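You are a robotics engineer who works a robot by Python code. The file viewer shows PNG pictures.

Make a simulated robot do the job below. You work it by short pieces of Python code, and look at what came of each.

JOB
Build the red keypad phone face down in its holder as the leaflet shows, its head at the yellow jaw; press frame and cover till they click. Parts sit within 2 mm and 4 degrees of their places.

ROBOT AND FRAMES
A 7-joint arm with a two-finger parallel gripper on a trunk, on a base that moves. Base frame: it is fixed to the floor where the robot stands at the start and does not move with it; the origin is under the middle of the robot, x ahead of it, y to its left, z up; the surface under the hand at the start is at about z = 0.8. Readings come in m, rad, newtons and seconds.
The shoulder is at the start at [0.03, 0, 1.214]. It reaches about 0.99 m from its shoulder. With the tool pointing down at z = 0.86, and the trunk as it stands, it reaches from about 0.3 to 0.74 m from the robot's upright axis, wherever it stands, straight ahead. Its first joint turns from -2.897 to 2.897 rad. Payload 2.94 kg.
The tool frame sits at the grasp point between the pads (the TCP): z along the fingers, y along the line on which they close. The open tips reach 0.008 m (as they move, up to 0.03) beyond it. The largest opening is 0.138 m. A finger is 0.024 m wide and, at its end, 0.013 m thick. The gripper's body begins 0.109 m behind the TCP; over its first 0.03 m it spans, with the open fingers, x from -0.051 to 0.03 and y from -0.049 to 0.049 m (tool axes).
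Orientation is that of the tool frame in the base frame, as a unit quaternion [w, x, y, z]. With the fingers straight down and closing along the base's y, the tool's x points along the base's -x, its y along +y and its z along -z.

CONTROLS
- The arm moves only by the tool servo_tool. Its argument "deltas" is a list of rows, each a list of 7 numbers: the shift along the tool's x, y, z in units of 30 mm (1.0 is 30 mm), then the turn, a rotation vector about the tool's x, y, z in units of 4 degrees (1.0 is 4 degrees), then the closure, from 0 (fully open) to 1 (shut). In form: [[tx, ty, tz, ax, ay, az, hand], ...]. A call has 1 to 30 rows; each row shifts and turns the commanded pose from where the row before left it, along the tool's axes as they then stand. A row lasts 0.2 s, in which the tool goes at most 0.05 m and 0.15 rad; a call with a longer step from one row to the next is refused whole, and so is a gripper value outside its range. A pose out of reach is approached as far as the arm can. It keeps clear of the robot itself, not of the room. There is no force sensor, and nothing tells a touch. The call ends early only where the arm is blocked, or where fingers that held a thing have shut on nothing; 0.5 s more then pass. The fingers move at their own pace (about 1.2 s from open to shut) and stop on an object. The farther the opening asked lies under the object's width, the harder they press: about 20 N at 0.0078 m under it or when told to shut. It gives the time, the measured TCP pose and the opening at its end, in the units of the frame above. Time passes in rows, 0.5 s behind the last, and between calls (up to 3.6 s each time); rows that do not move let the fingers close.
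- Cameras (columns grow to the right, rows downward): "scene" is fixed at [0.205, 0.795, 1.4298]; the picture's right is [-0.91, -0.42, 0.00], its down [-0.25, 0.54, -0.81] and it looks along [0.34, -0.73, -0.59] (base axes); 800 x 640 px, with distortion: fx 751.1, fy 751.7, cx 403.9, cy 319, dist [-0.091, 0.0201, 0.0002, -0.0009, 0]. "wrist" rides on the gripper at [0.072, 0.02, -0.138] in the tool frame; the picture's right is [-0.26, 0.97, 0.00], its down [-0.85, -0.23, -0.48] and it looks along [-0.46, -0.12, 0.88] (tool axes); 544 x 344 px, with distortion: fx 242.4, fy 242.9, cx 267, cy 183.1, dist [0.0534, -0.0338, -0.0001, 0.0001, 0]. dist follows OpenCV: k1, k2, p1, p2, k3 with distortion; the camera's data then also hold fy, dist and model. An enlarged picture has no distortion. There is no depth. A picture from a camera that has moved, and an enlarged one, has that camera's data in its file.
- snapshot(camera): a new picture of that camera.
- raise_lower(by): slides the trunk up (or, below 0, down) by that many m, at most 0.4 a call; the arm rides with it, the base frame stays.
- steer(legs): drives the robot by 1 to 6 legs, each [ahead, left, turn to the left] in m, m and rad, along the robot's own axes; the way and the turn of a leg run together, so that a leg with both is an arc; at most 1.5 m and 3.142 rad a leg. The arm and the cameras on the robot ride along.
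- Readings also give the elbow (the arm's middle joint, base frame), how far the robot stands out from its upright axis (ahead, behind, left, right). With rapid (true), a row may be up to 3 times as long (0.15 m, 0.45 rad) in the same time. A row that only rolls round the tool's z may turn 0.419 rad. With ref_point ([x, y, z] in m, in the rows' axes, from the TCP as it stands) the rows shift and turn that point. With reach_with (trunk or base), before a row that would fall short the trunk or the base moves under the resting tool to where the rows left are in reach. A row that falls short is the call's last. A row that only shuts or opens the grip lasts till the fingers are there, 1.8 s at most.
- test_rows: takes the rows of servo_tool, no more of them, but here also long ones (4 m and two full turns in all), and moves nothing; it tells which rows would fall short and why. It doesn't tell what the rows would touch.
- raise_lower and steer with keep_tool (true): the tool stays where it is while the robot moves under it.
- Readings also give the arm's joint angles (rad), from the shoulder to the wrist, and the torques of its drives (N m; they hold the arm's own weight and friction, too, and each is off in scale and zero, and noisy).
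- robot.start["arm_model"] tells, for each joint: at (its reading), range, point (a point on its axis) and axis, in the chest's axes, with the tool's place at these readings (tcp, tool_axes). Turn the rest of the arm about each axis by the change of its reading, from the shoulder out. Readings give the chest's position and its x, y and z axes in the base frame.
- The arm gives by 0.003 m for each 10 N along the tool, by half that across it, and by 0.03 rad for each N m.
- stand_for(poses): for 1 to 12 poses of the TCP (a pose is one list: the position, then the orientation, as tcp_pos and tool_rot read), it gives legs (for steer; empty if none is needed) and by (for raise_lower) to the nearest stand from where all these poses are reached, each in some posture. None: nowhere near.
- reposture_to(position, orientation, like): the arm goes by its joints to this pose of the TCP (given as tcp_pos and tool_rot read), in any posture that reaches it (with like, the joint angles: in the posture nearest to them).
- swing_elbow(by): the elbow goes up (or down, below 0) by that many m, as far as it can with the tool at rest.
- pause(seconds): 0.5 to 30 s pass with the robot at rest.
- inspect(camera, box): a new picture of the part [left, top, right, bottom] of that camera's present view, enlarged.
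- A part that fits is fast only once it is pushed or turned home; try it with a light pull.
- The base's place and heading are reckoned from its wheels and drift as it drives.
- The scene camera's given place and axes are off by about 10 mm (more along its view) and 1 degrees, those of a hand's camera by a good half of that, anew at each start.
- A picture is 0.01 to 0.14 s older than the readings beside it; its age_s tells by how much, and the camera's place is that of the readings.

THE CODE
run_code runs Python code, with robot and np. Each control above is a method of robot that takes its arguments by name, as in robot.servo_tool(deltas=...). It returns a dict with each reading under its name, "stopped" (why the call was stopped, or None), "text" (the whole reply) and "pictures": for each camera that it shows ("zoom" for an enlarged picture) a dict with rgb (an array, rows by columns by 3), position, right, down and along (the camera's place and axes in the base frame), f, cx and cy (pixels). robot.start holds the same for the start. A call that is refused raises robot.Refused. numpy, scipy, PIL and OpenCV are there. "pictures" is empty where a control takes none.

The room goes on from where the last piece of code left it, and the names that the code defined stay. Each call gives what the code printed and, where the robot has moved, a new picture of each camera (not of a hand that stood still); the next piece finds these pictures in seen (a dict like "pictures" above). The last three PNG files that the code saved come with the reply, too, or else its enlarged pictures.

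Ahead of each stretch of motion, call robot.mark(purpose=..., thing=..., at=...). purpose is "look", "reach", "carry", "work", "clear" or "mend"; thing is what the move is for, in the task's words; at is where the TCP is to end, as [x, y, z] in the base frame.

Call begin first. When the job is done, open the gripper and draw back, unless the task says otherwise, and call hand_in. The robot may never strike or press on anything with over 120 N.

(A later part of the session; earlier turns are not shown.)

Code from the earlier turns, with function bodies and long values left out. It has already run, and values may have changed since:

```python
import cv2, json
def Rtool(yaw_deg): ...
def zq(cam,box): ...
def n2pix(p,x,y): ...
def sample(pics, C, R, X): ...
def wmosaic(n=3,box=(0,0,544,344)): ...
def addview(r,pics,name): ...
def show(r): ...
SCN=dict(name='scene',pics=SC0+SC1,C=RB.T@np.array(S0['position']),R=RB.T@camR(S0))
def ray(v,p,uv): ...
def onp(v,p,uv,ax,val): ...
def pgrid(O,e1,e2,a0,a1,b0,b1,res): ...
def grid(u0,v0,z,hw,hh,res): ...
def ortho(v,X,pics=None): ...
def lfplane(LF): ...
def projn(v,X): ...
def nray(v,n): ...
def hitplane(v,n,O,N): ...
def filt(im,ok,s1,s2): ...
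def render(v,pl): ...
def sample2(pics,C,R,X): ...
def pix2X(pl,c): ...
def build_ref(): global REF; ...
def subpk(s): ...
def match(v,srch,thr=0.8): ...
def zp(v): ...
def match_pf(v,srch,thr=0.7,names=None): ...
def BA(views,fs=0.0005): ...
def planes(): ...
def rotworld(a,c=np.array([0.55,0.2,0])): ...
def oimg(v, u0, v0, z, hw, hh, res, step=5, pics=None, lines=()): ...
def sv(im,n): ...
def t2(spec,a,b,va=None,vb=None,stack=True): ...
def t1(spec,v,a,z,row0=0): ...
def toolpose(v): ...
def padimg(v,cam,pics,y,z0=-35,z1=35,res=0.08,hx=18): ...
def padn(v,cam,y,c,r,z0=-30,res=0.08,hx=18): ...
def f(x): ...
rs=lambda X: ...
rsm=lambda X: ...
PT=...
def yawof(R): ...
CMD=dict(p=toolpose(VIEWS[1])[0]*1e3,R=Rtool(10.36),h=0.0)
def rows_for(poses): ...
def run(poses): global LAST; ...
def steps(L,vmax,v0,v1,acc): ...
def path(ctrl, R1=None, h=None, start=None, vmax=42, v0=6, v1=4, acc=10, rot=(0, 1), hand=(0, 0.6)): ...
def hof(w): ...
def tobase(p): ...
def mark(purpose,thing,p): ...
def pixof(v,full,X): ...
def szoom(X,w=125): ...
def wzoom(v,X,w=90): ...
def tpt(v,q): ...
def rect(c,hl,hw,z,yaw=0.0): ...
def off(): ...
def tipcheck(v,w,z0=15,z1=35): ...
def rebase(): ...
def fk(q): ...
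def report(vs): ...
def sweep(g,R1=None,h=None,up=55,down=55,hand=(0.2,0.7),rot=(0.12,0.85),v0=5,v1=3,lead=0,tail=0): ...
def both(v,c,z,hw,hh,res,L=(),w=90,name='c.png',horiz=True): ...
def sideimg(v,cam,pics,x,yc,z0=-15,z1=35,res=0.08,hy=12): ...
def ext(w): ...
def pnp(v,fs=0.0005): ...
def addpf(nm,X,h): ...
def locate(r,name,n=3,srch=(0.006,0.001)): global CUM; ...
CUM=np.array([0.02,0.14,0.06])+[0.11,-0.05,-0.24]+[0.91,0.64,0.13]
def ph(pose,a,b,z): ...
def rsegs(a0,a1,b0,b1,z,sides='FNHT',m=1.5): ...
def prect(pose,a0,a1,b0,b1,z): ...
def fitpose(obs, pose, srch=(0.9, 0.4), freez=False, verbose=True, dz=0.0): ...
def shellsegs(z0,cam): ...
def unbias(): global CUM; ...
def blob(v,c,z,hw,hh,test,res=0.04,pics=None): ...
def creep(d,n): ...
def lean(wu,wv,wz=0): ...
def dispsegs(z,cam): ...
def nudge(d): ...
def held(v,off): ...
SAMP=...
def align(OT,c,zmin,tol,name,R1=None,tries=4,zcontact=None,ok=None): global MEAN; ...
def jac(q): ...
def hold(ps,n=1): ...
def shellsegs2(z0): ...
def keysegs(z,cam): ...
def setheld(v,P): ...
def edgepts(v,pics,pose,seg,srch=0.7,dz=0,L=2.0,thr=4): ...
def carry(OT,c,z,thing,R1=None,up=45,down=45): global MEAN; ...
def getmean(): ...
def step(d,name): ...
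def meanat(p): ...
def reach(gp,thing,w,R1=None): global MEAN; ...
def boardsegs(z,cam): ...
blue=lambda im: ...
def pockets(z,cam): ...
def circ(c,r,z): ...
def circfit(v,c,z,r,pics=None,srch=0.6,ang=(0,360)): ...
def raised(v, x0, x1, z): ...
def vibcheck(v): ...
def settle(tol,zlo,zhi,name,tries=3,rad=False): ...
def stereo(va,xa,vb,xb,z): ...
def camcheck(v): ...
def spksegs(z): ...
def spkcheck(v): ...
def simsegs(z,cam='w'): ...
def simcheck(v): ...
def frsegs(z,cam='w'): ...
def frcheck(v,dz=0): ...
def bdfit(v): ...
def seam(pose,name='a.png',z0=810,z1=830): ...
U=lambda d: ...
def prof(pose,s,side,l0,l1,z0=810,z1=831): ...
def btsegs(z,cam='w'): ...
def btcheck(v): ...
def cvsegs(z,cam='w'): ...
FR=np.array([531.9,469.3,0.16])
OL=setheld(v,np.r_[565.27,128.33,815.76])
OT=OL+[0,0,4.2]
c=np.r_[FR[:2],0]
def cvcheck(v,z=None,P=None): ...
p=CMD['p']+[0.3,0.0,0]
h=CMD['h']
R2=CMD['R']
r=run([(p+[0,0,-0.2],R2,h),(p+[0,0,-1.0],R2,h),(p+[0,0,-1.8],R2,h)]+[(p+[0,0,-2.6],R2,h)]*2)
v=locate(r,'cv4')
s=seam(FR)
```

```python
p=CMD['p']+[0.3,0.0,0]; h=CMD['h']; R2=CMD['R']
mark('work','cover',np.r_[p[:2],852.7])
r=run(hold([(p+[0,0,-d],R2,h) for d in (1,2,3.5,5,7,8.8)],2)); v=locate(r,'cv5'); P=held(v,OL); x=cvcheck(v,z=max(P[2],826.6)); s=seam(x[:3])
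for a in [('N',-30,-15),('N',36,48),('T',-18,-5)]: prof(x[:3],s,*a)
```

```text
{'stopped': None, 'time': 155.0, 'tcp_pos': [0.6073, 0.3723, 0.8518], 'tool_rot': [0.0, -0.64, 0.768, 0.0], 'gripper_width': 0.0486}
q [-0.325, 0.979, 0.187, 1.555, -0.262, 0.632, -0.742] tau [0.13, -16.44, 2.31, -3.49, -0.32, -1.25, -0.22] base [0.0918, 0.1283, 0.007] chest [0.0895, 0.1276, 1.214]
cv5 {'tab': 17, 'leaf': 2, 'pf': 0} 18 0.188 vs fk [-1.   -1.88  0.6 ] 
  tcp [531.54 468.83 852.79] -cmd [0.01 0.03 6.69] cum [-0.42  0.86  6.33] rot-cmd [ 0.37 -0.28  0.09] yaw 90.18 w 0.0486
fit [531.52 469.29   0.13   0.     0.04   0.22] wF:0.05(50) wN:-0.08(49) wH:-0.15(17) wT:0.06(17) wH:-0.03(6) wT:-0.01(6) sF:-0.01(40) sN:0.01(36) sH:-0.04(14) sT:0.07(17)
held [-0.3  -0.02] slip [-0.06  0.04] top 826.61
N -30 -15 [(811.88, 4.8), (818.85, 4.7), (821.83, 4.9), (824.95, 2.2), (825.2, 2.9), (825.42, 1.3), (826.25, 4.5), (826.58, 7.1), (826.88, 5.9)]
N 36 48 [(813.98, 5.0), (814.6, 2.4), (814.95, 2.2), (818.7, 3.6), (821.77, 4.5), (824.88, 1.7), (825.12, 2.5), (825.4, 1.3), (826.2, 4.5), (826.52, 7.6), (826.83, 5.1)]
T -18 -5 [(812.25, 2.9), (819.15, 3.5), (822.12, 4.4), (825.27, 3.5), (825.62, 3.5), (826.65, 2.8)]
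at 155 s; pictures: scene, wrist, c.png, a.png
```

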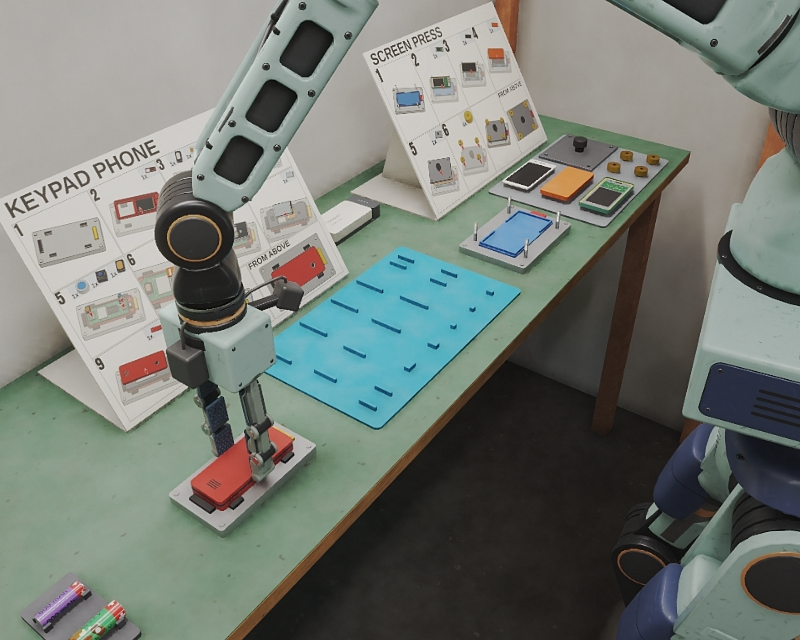

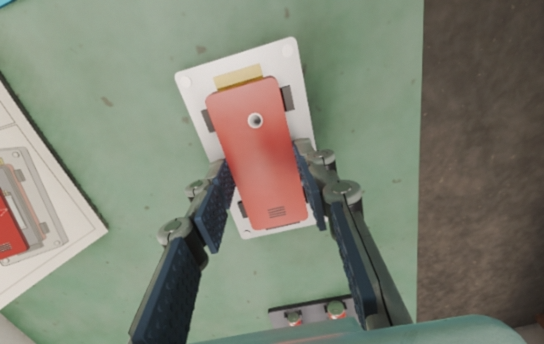

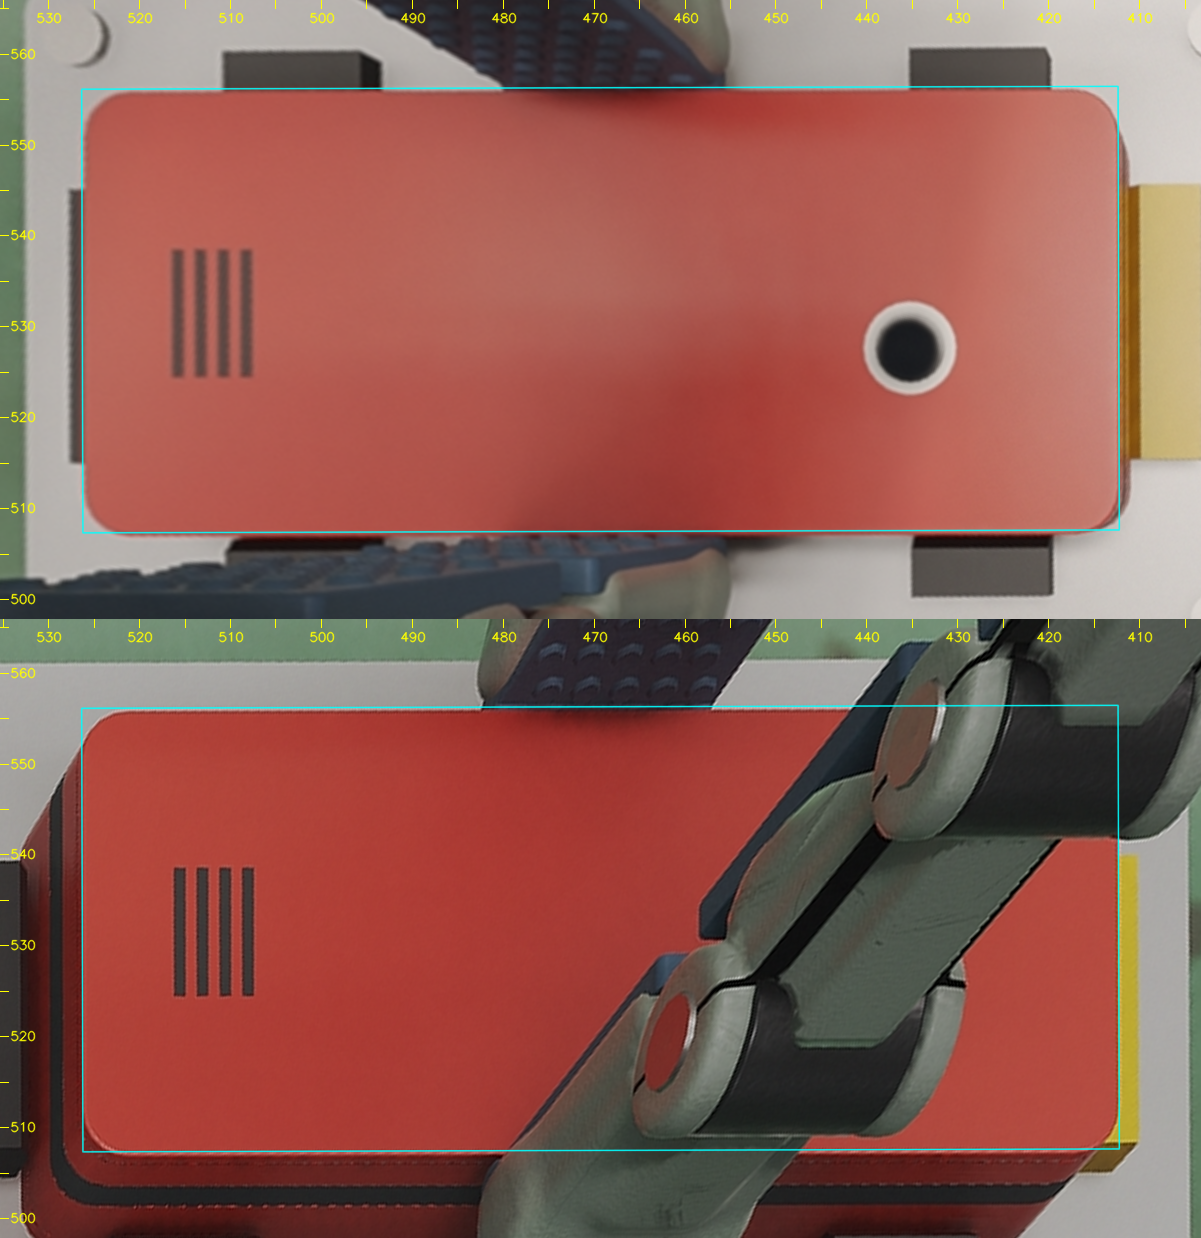

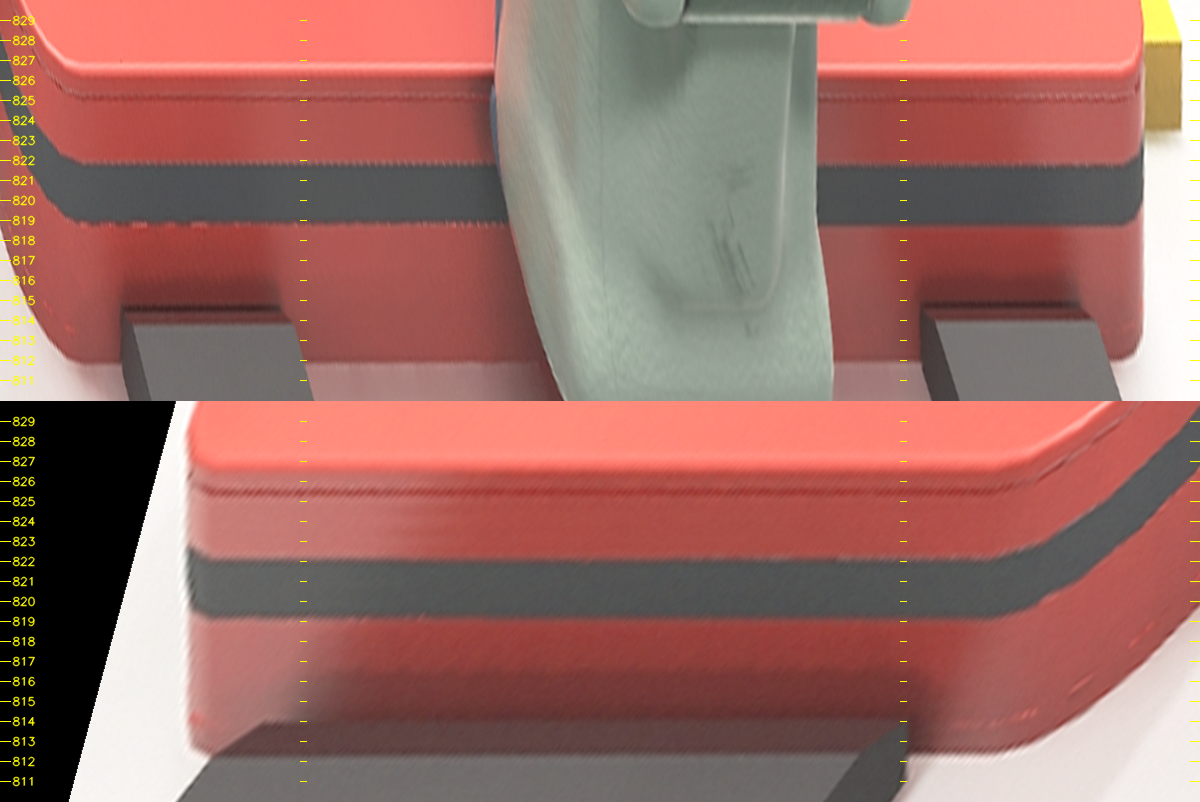

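```python
p=CMD['p'].copy(); h=CMD['h']; R2=CMD['R']
mark('work','cover',np.r_[p[:2],854.9])
r=run(hold([(p+[0.1,0,d],R2,h) for d in (3.5,6.5,7.8,9.0)],1)); v=locate(r,'cv6'); x=cvcheck(v); s=seam(x[:3])
for a in [('N',-30,-15),('N',25,30),('N',36,48),('T',-18,-5)]: prof(x[:3],s,*a)
```

```text
{'stopped': None, 'time': 156.3, 'tcp_pos': [0.6082, 0.3709, 0.8536], 'tool_rot': [0.002, -0.641, 0.768, 0.001], 'gripper_width': 0.0486}
q [-0.321, 0.97, 0.188, 1.569, -0.262, 0.623, -0.744] tau [0.84, -24.99, 2.47, -4.24, -0.37, 1.14, -0.18] base [0.0918, 0.1283, 0.006] chest [0.0898, 0.1293, 1.2148]
cv6 {'tab': 17, 'leaf': 2, 'pf': 0} 17 0.208 vs fk [ 0.84  1.38 -0.79] 
  tcp [531.44 468.43 853.75] -cmd [-0.2  -0.4  -8.04] cum [-0.62  0.47 -1.71] rot-cmd [ 0.63 -0.31  0.1 ] yaw 90.2 w 0.0486
fit [531.45 469.04   0.15  -0.04  -0.39   0.29] wF:0.07(50) wN:-0.05(49) wH:-0.13(17) wT:0.05(17) wH:-0.05(6) wT:-0.02(6) sF:-0.02(40) sN:-0.00(36) sH:-0.02(14) sT:0.08(17)
held [-0.38 -0.28] slip [-0.04  0.07] top 827.54
N -30 -15 [(812.17, 1.9), (812.45, 1.3), (812.77, 1.6), (819.83, 5.1), (822.83, 4.7), (825.98, 2.1), (826.23, 2.8), (826.48, 1.2), (827.27, 4.4), (827.6, 7.0), (827.9, 5.7)]
N 25 30 [(811.95, 1.0), (812.33, 1.3), (819.48, 3.6), (822.58, 3.6), (825.7, 1.2), (825.98, 1.6), (827.02, 5.4), (827.35, 7.7), (827.65, 5.4), (829.65, 5.6)]
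N 36 48 [(814.05, 5.0), (814.67, 2.2), (815.02, 2.1), (819.38, 3.7), (822.5, 4.8), (825.62, 1.7), (825.88, 2.7), (826.12, 1.3), (826.95, 4.4), (827.27, 7.5), (827.58, 4.9)]
T -18 -5 [(811.73, 3.0), (820.3, 3.8), (823.3, 4.6), (826.48, 3.7), (826.83, 3.7), (827.9, 2.7)]
at 156 s; pictures: scene, wrist, c.png, a.png
```

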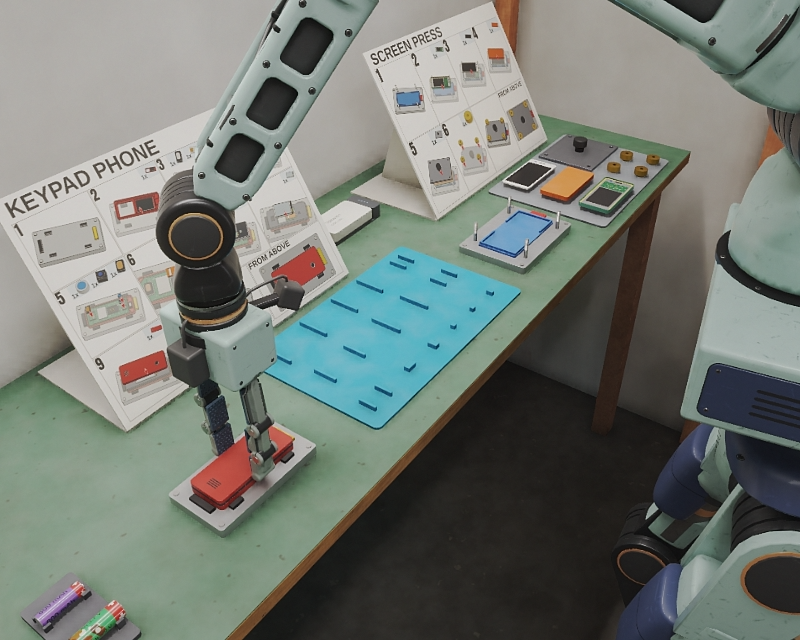

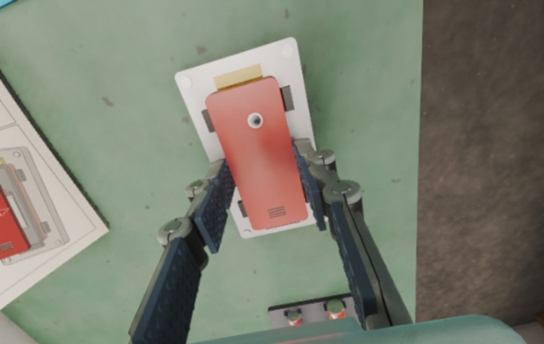

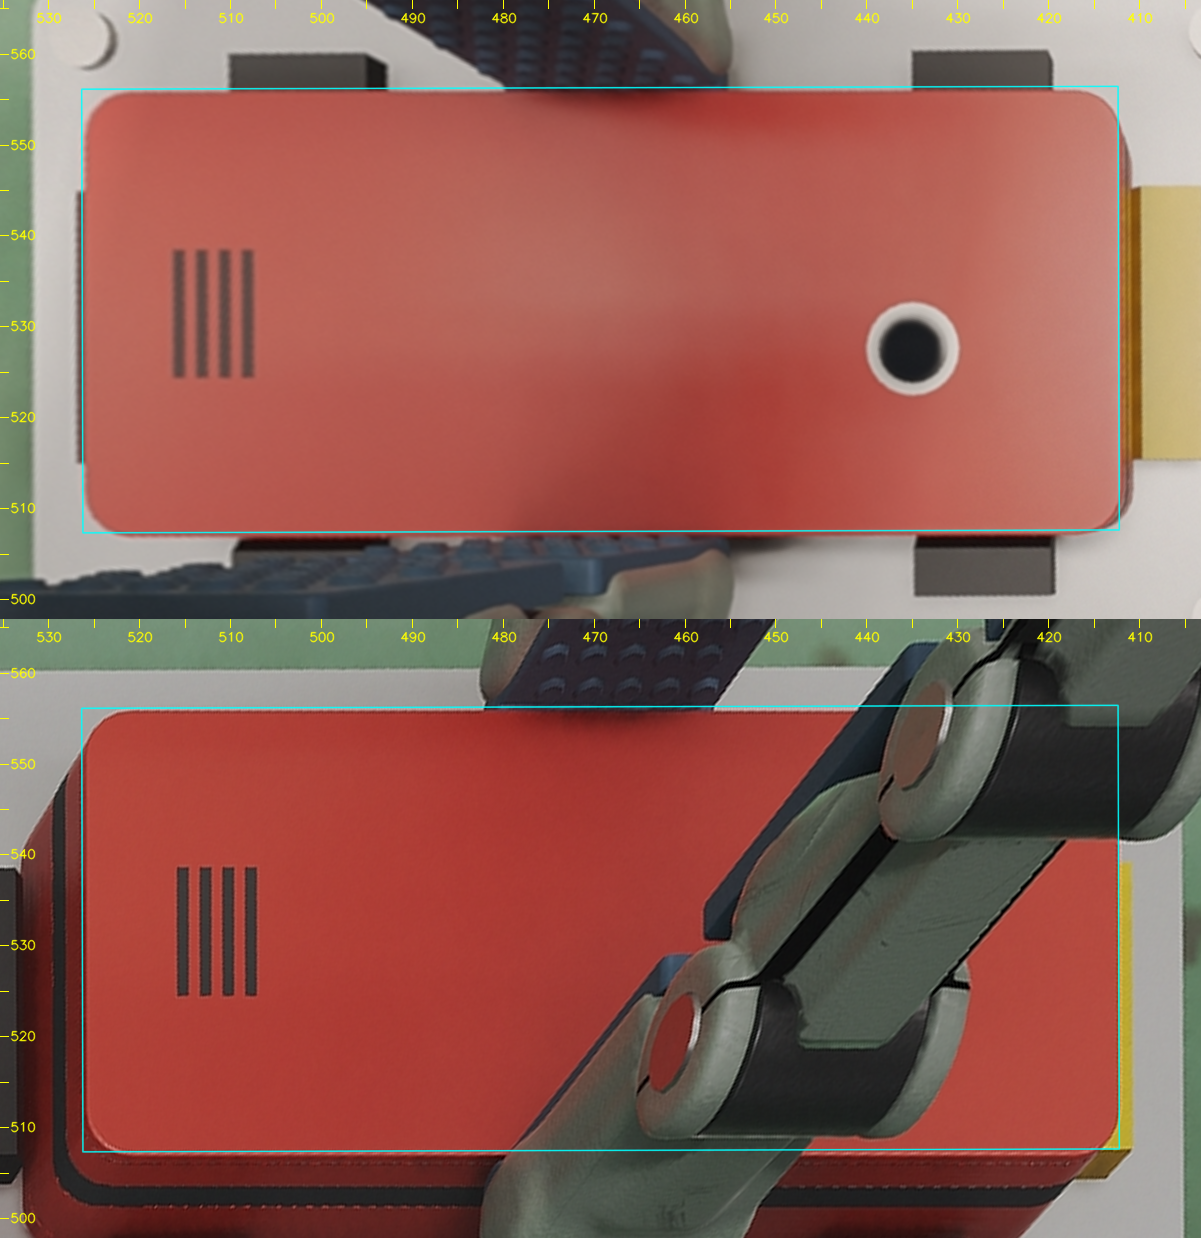

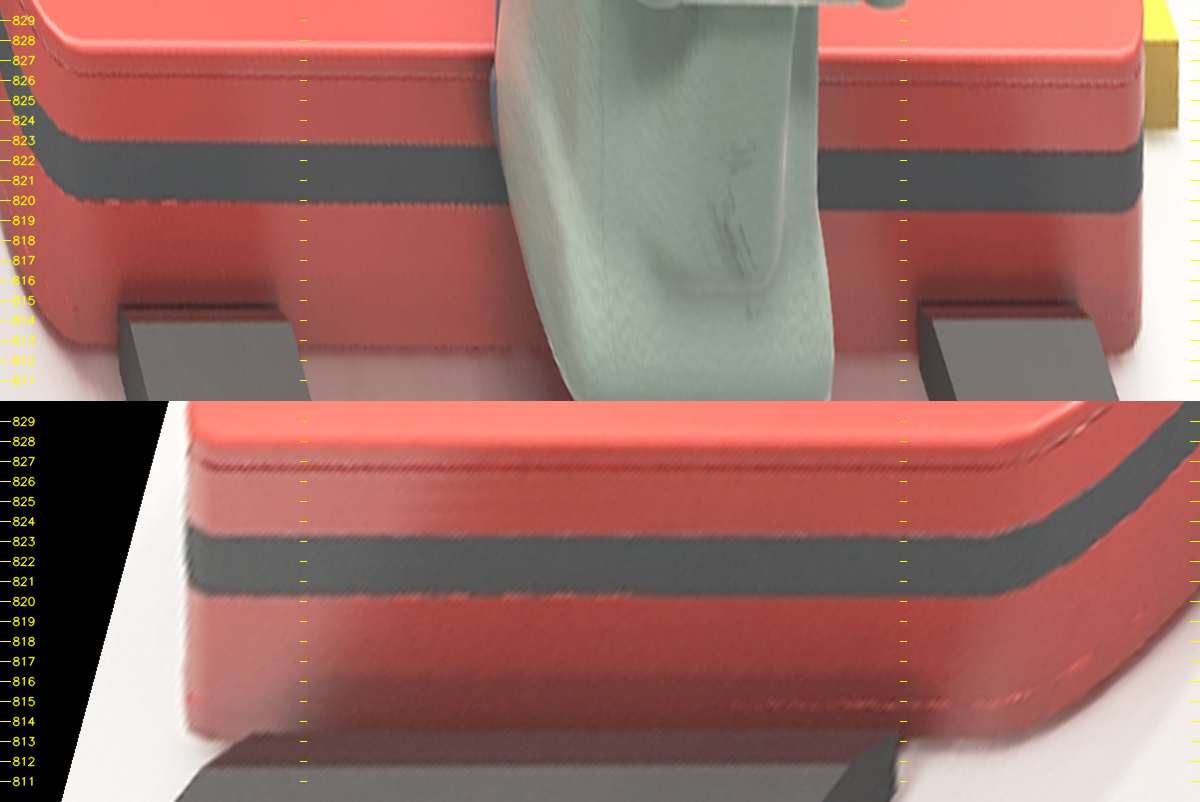

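```python
p=CMD['p'].copy(); h=CMD['h']; R2=CMD['R']; q=p+[0.25,0.1,-2.3]
r=run([(q,R2,h)]*2)
g=q+[-25,-45,130]
mark('clear','cover',g)
ps=[(q,R2,hof(62))]+path([q+[0,0,50],q+[0,0,90],g],None,hof(90),start=(q,R2,hof(62)),v0=5,v1=5,hand=(0.1,0.8))
r=run(ps)
HS=[szoom(PT['holder'],130)]
z=826.7
x=fitpose([(SCN,HS,cvsegs(z)[:4])],np.r_[531.7,469.2,0.15],srch=(0.6,0.25))
s=seam(x[:3])
for a in [('N',-30,-15),('N',-10,10),('N',15,30),('T',-18,-5),('T',5,18)]: prof(x[:3],s,*a)
sv(cv2.resize(HS[0]['rgb'],None,fx=1.4,fy=1.4,interpolation=cv2.INTER_CUBIC),'b.png')
```

```text
{'stopped': None, 'time': 156.8, 'tcp_pos': [0.6086, 0.3703, 0.8531], 'tool_rot': [0.001, -0.64, 0.768, 0.0], 'gripper_width': 0.0486}
q [-0.323, 0.974, 0.187, 1.562, -0.262, 0.628, -0.744] tau [0.22, -23.49, 2.12, -4.46, -0.48, 0.65, -0.2] base [0.0918, 0.1283, 0.006] chest [0.0897, 0.1292, 1.2148]
{'stopped': None, 'time': 159.3, 'tcp_pos': [0.576, 0.3317, 0.9822], 'tool_rot': [0.0, -0.64, 0.768, 0.0], 'gripper_width': 0.0903}
q [-0.222, 0.63, 0.25, 1.778, -0.213, 0.759, -0.805] tau [-0.14, -20.55, 3.54, -5.22, -0.06, 0.15, -0.23] base [0.0918, 0.1283, 0.006] chest [0.0896, 0.129, 1.2148]
fit [531.7  469.11   0.19   0.     0.     0.  ] sF:0.03(50) sN:-0.03(50) sH:-0.03(17) sT:0.03(17)
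N -30 -15 [(811.85, 4.4), (818.92, 5.7), (821.95, 5.7), (825.1, 2.2), (825.35, 3.7), (825.58, 2.1), (826.42, 4.2), (826.73, 8.8), (827.02, 6.4), (827.3, 0.9)]
N -10 10 [(811.85, 4.0), (818.85, 5.3), (821.88, 5.5), (825.02, 2.2), (825.27, 3.6), (825.52, 2.0), (826.67, 8.4), (826.98, 5.9)]
N 15 30 [(811.85, 3.9), (818.8, 5.1), (821.85, 5.1), (825.0, 1.8), (825.27, 2.8), (825.52, 1.6), (826.35, 4.3), (826.65, 8.2), (826.98, 5.6)]
T -18 -5 [(811.88, 3.4), (819.15, 3.7), (822.17, 4.8), (825.35, 3.4), (825.7, 3.5), (826.85, 2.9)]
T 5 18 [(812.05, 3.9), (813.88, 0.9), (819.12, 2.8), (822.15, 3.6), (825.35, 1.5), (825.7, 1.5), (826.67, 4.2), (827.08, 3.1)]
at 159 s; pictures: scene, wrist, a.png, b.png
```

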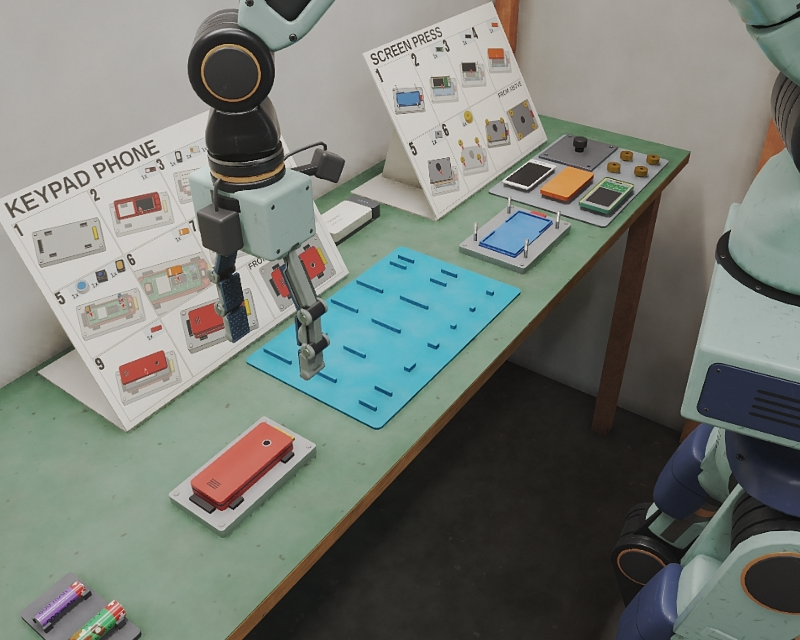

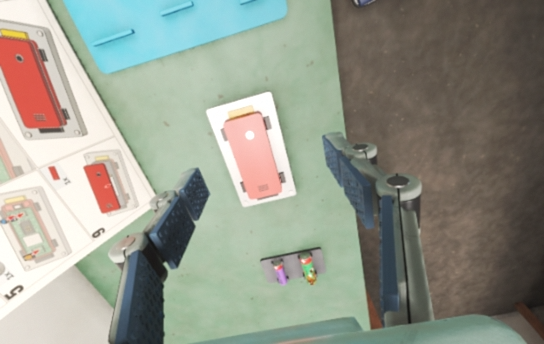

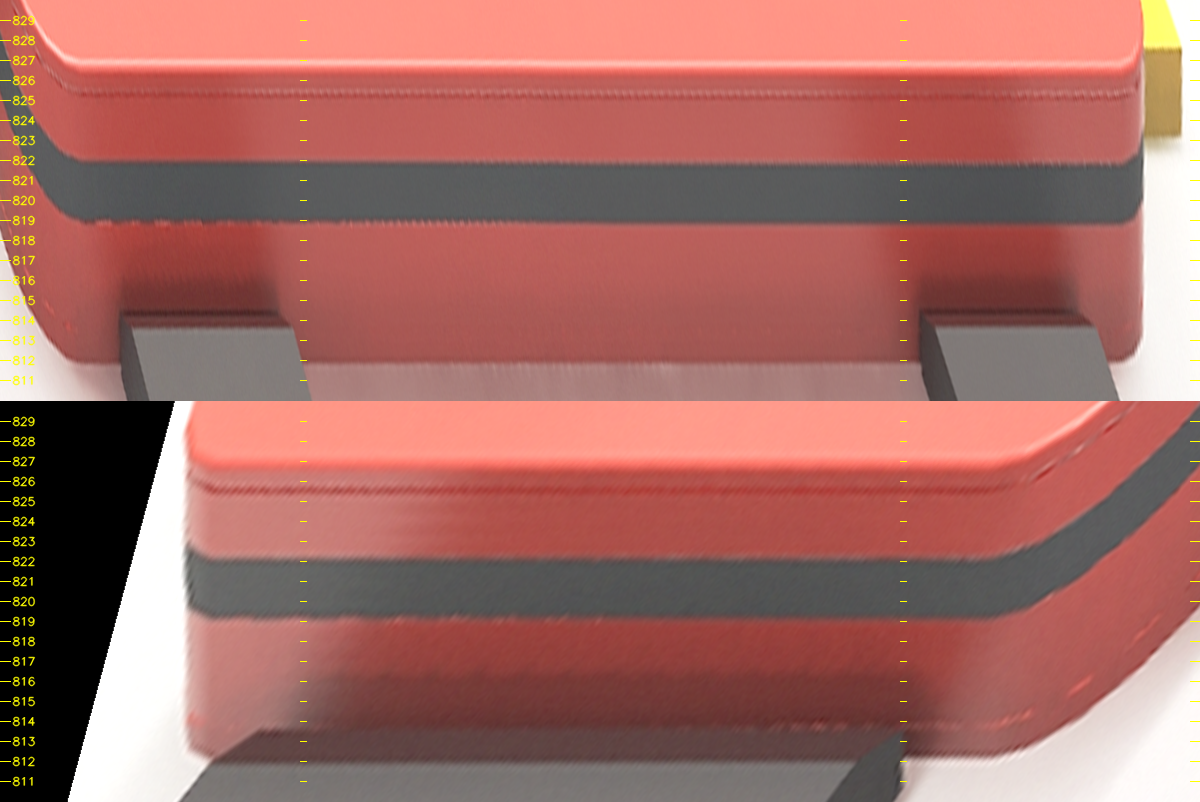

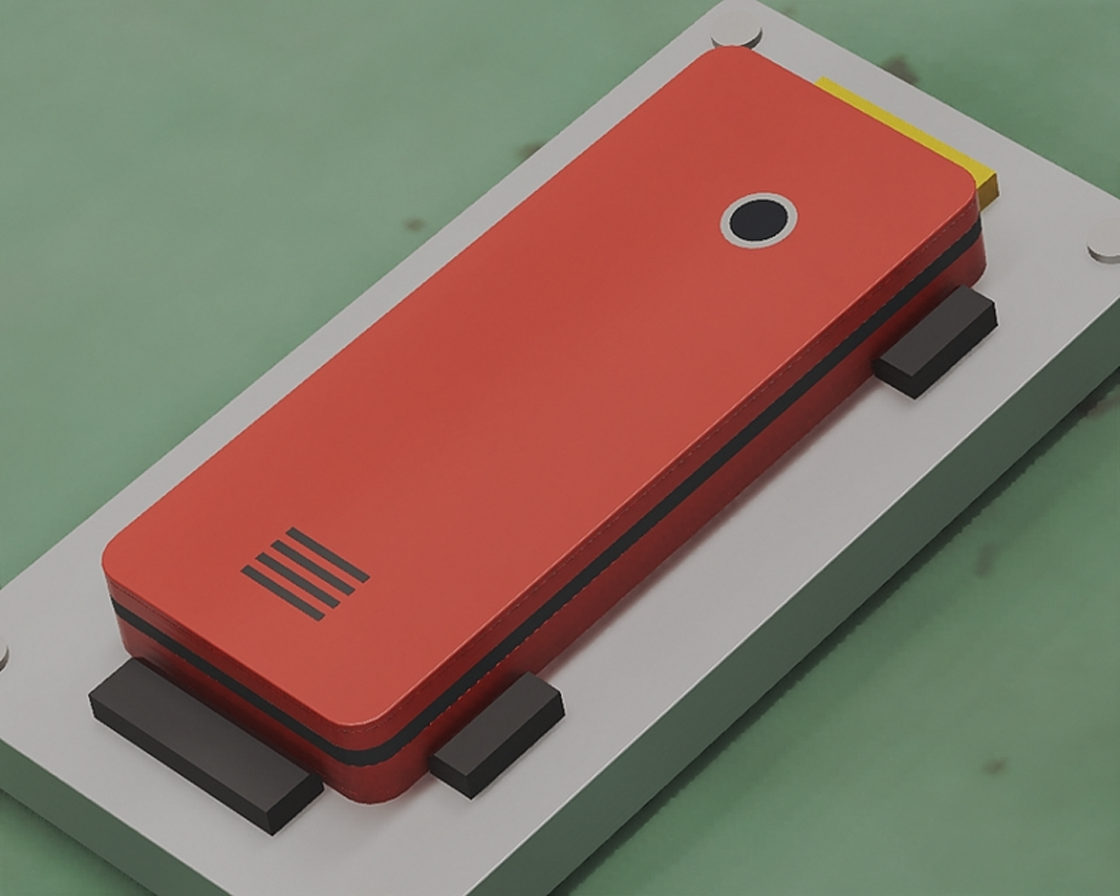

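```python
a=robot.start['pictures']['scene']['rgb']; b=robot.snapshot(camera='scene')['pictures']['scene']['rgb']
sv(np.hstack([a,(0.5*a+0.5*b).astype(np.uint8)]),'a.png')
```

```text
at 159 s; pictures: a.png
```

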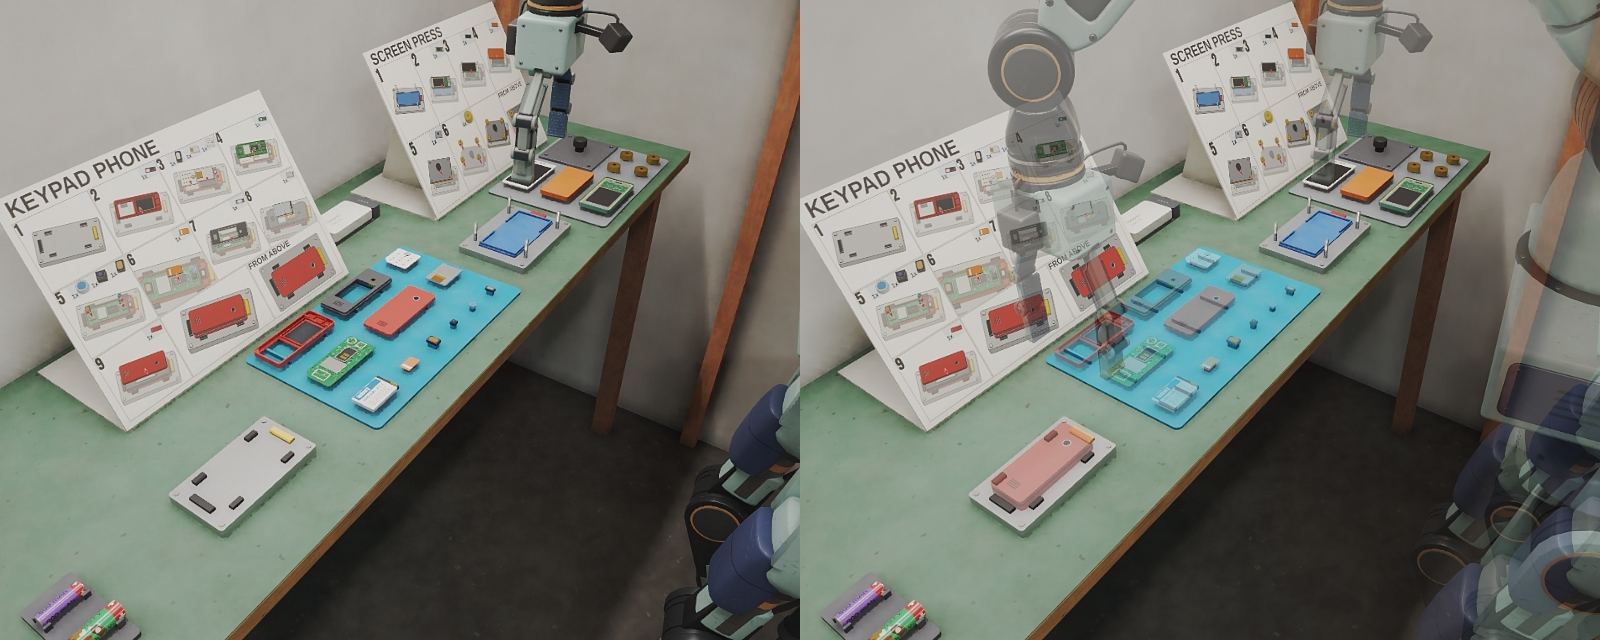

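Request:
hand_in()

```text
Handed in.
```

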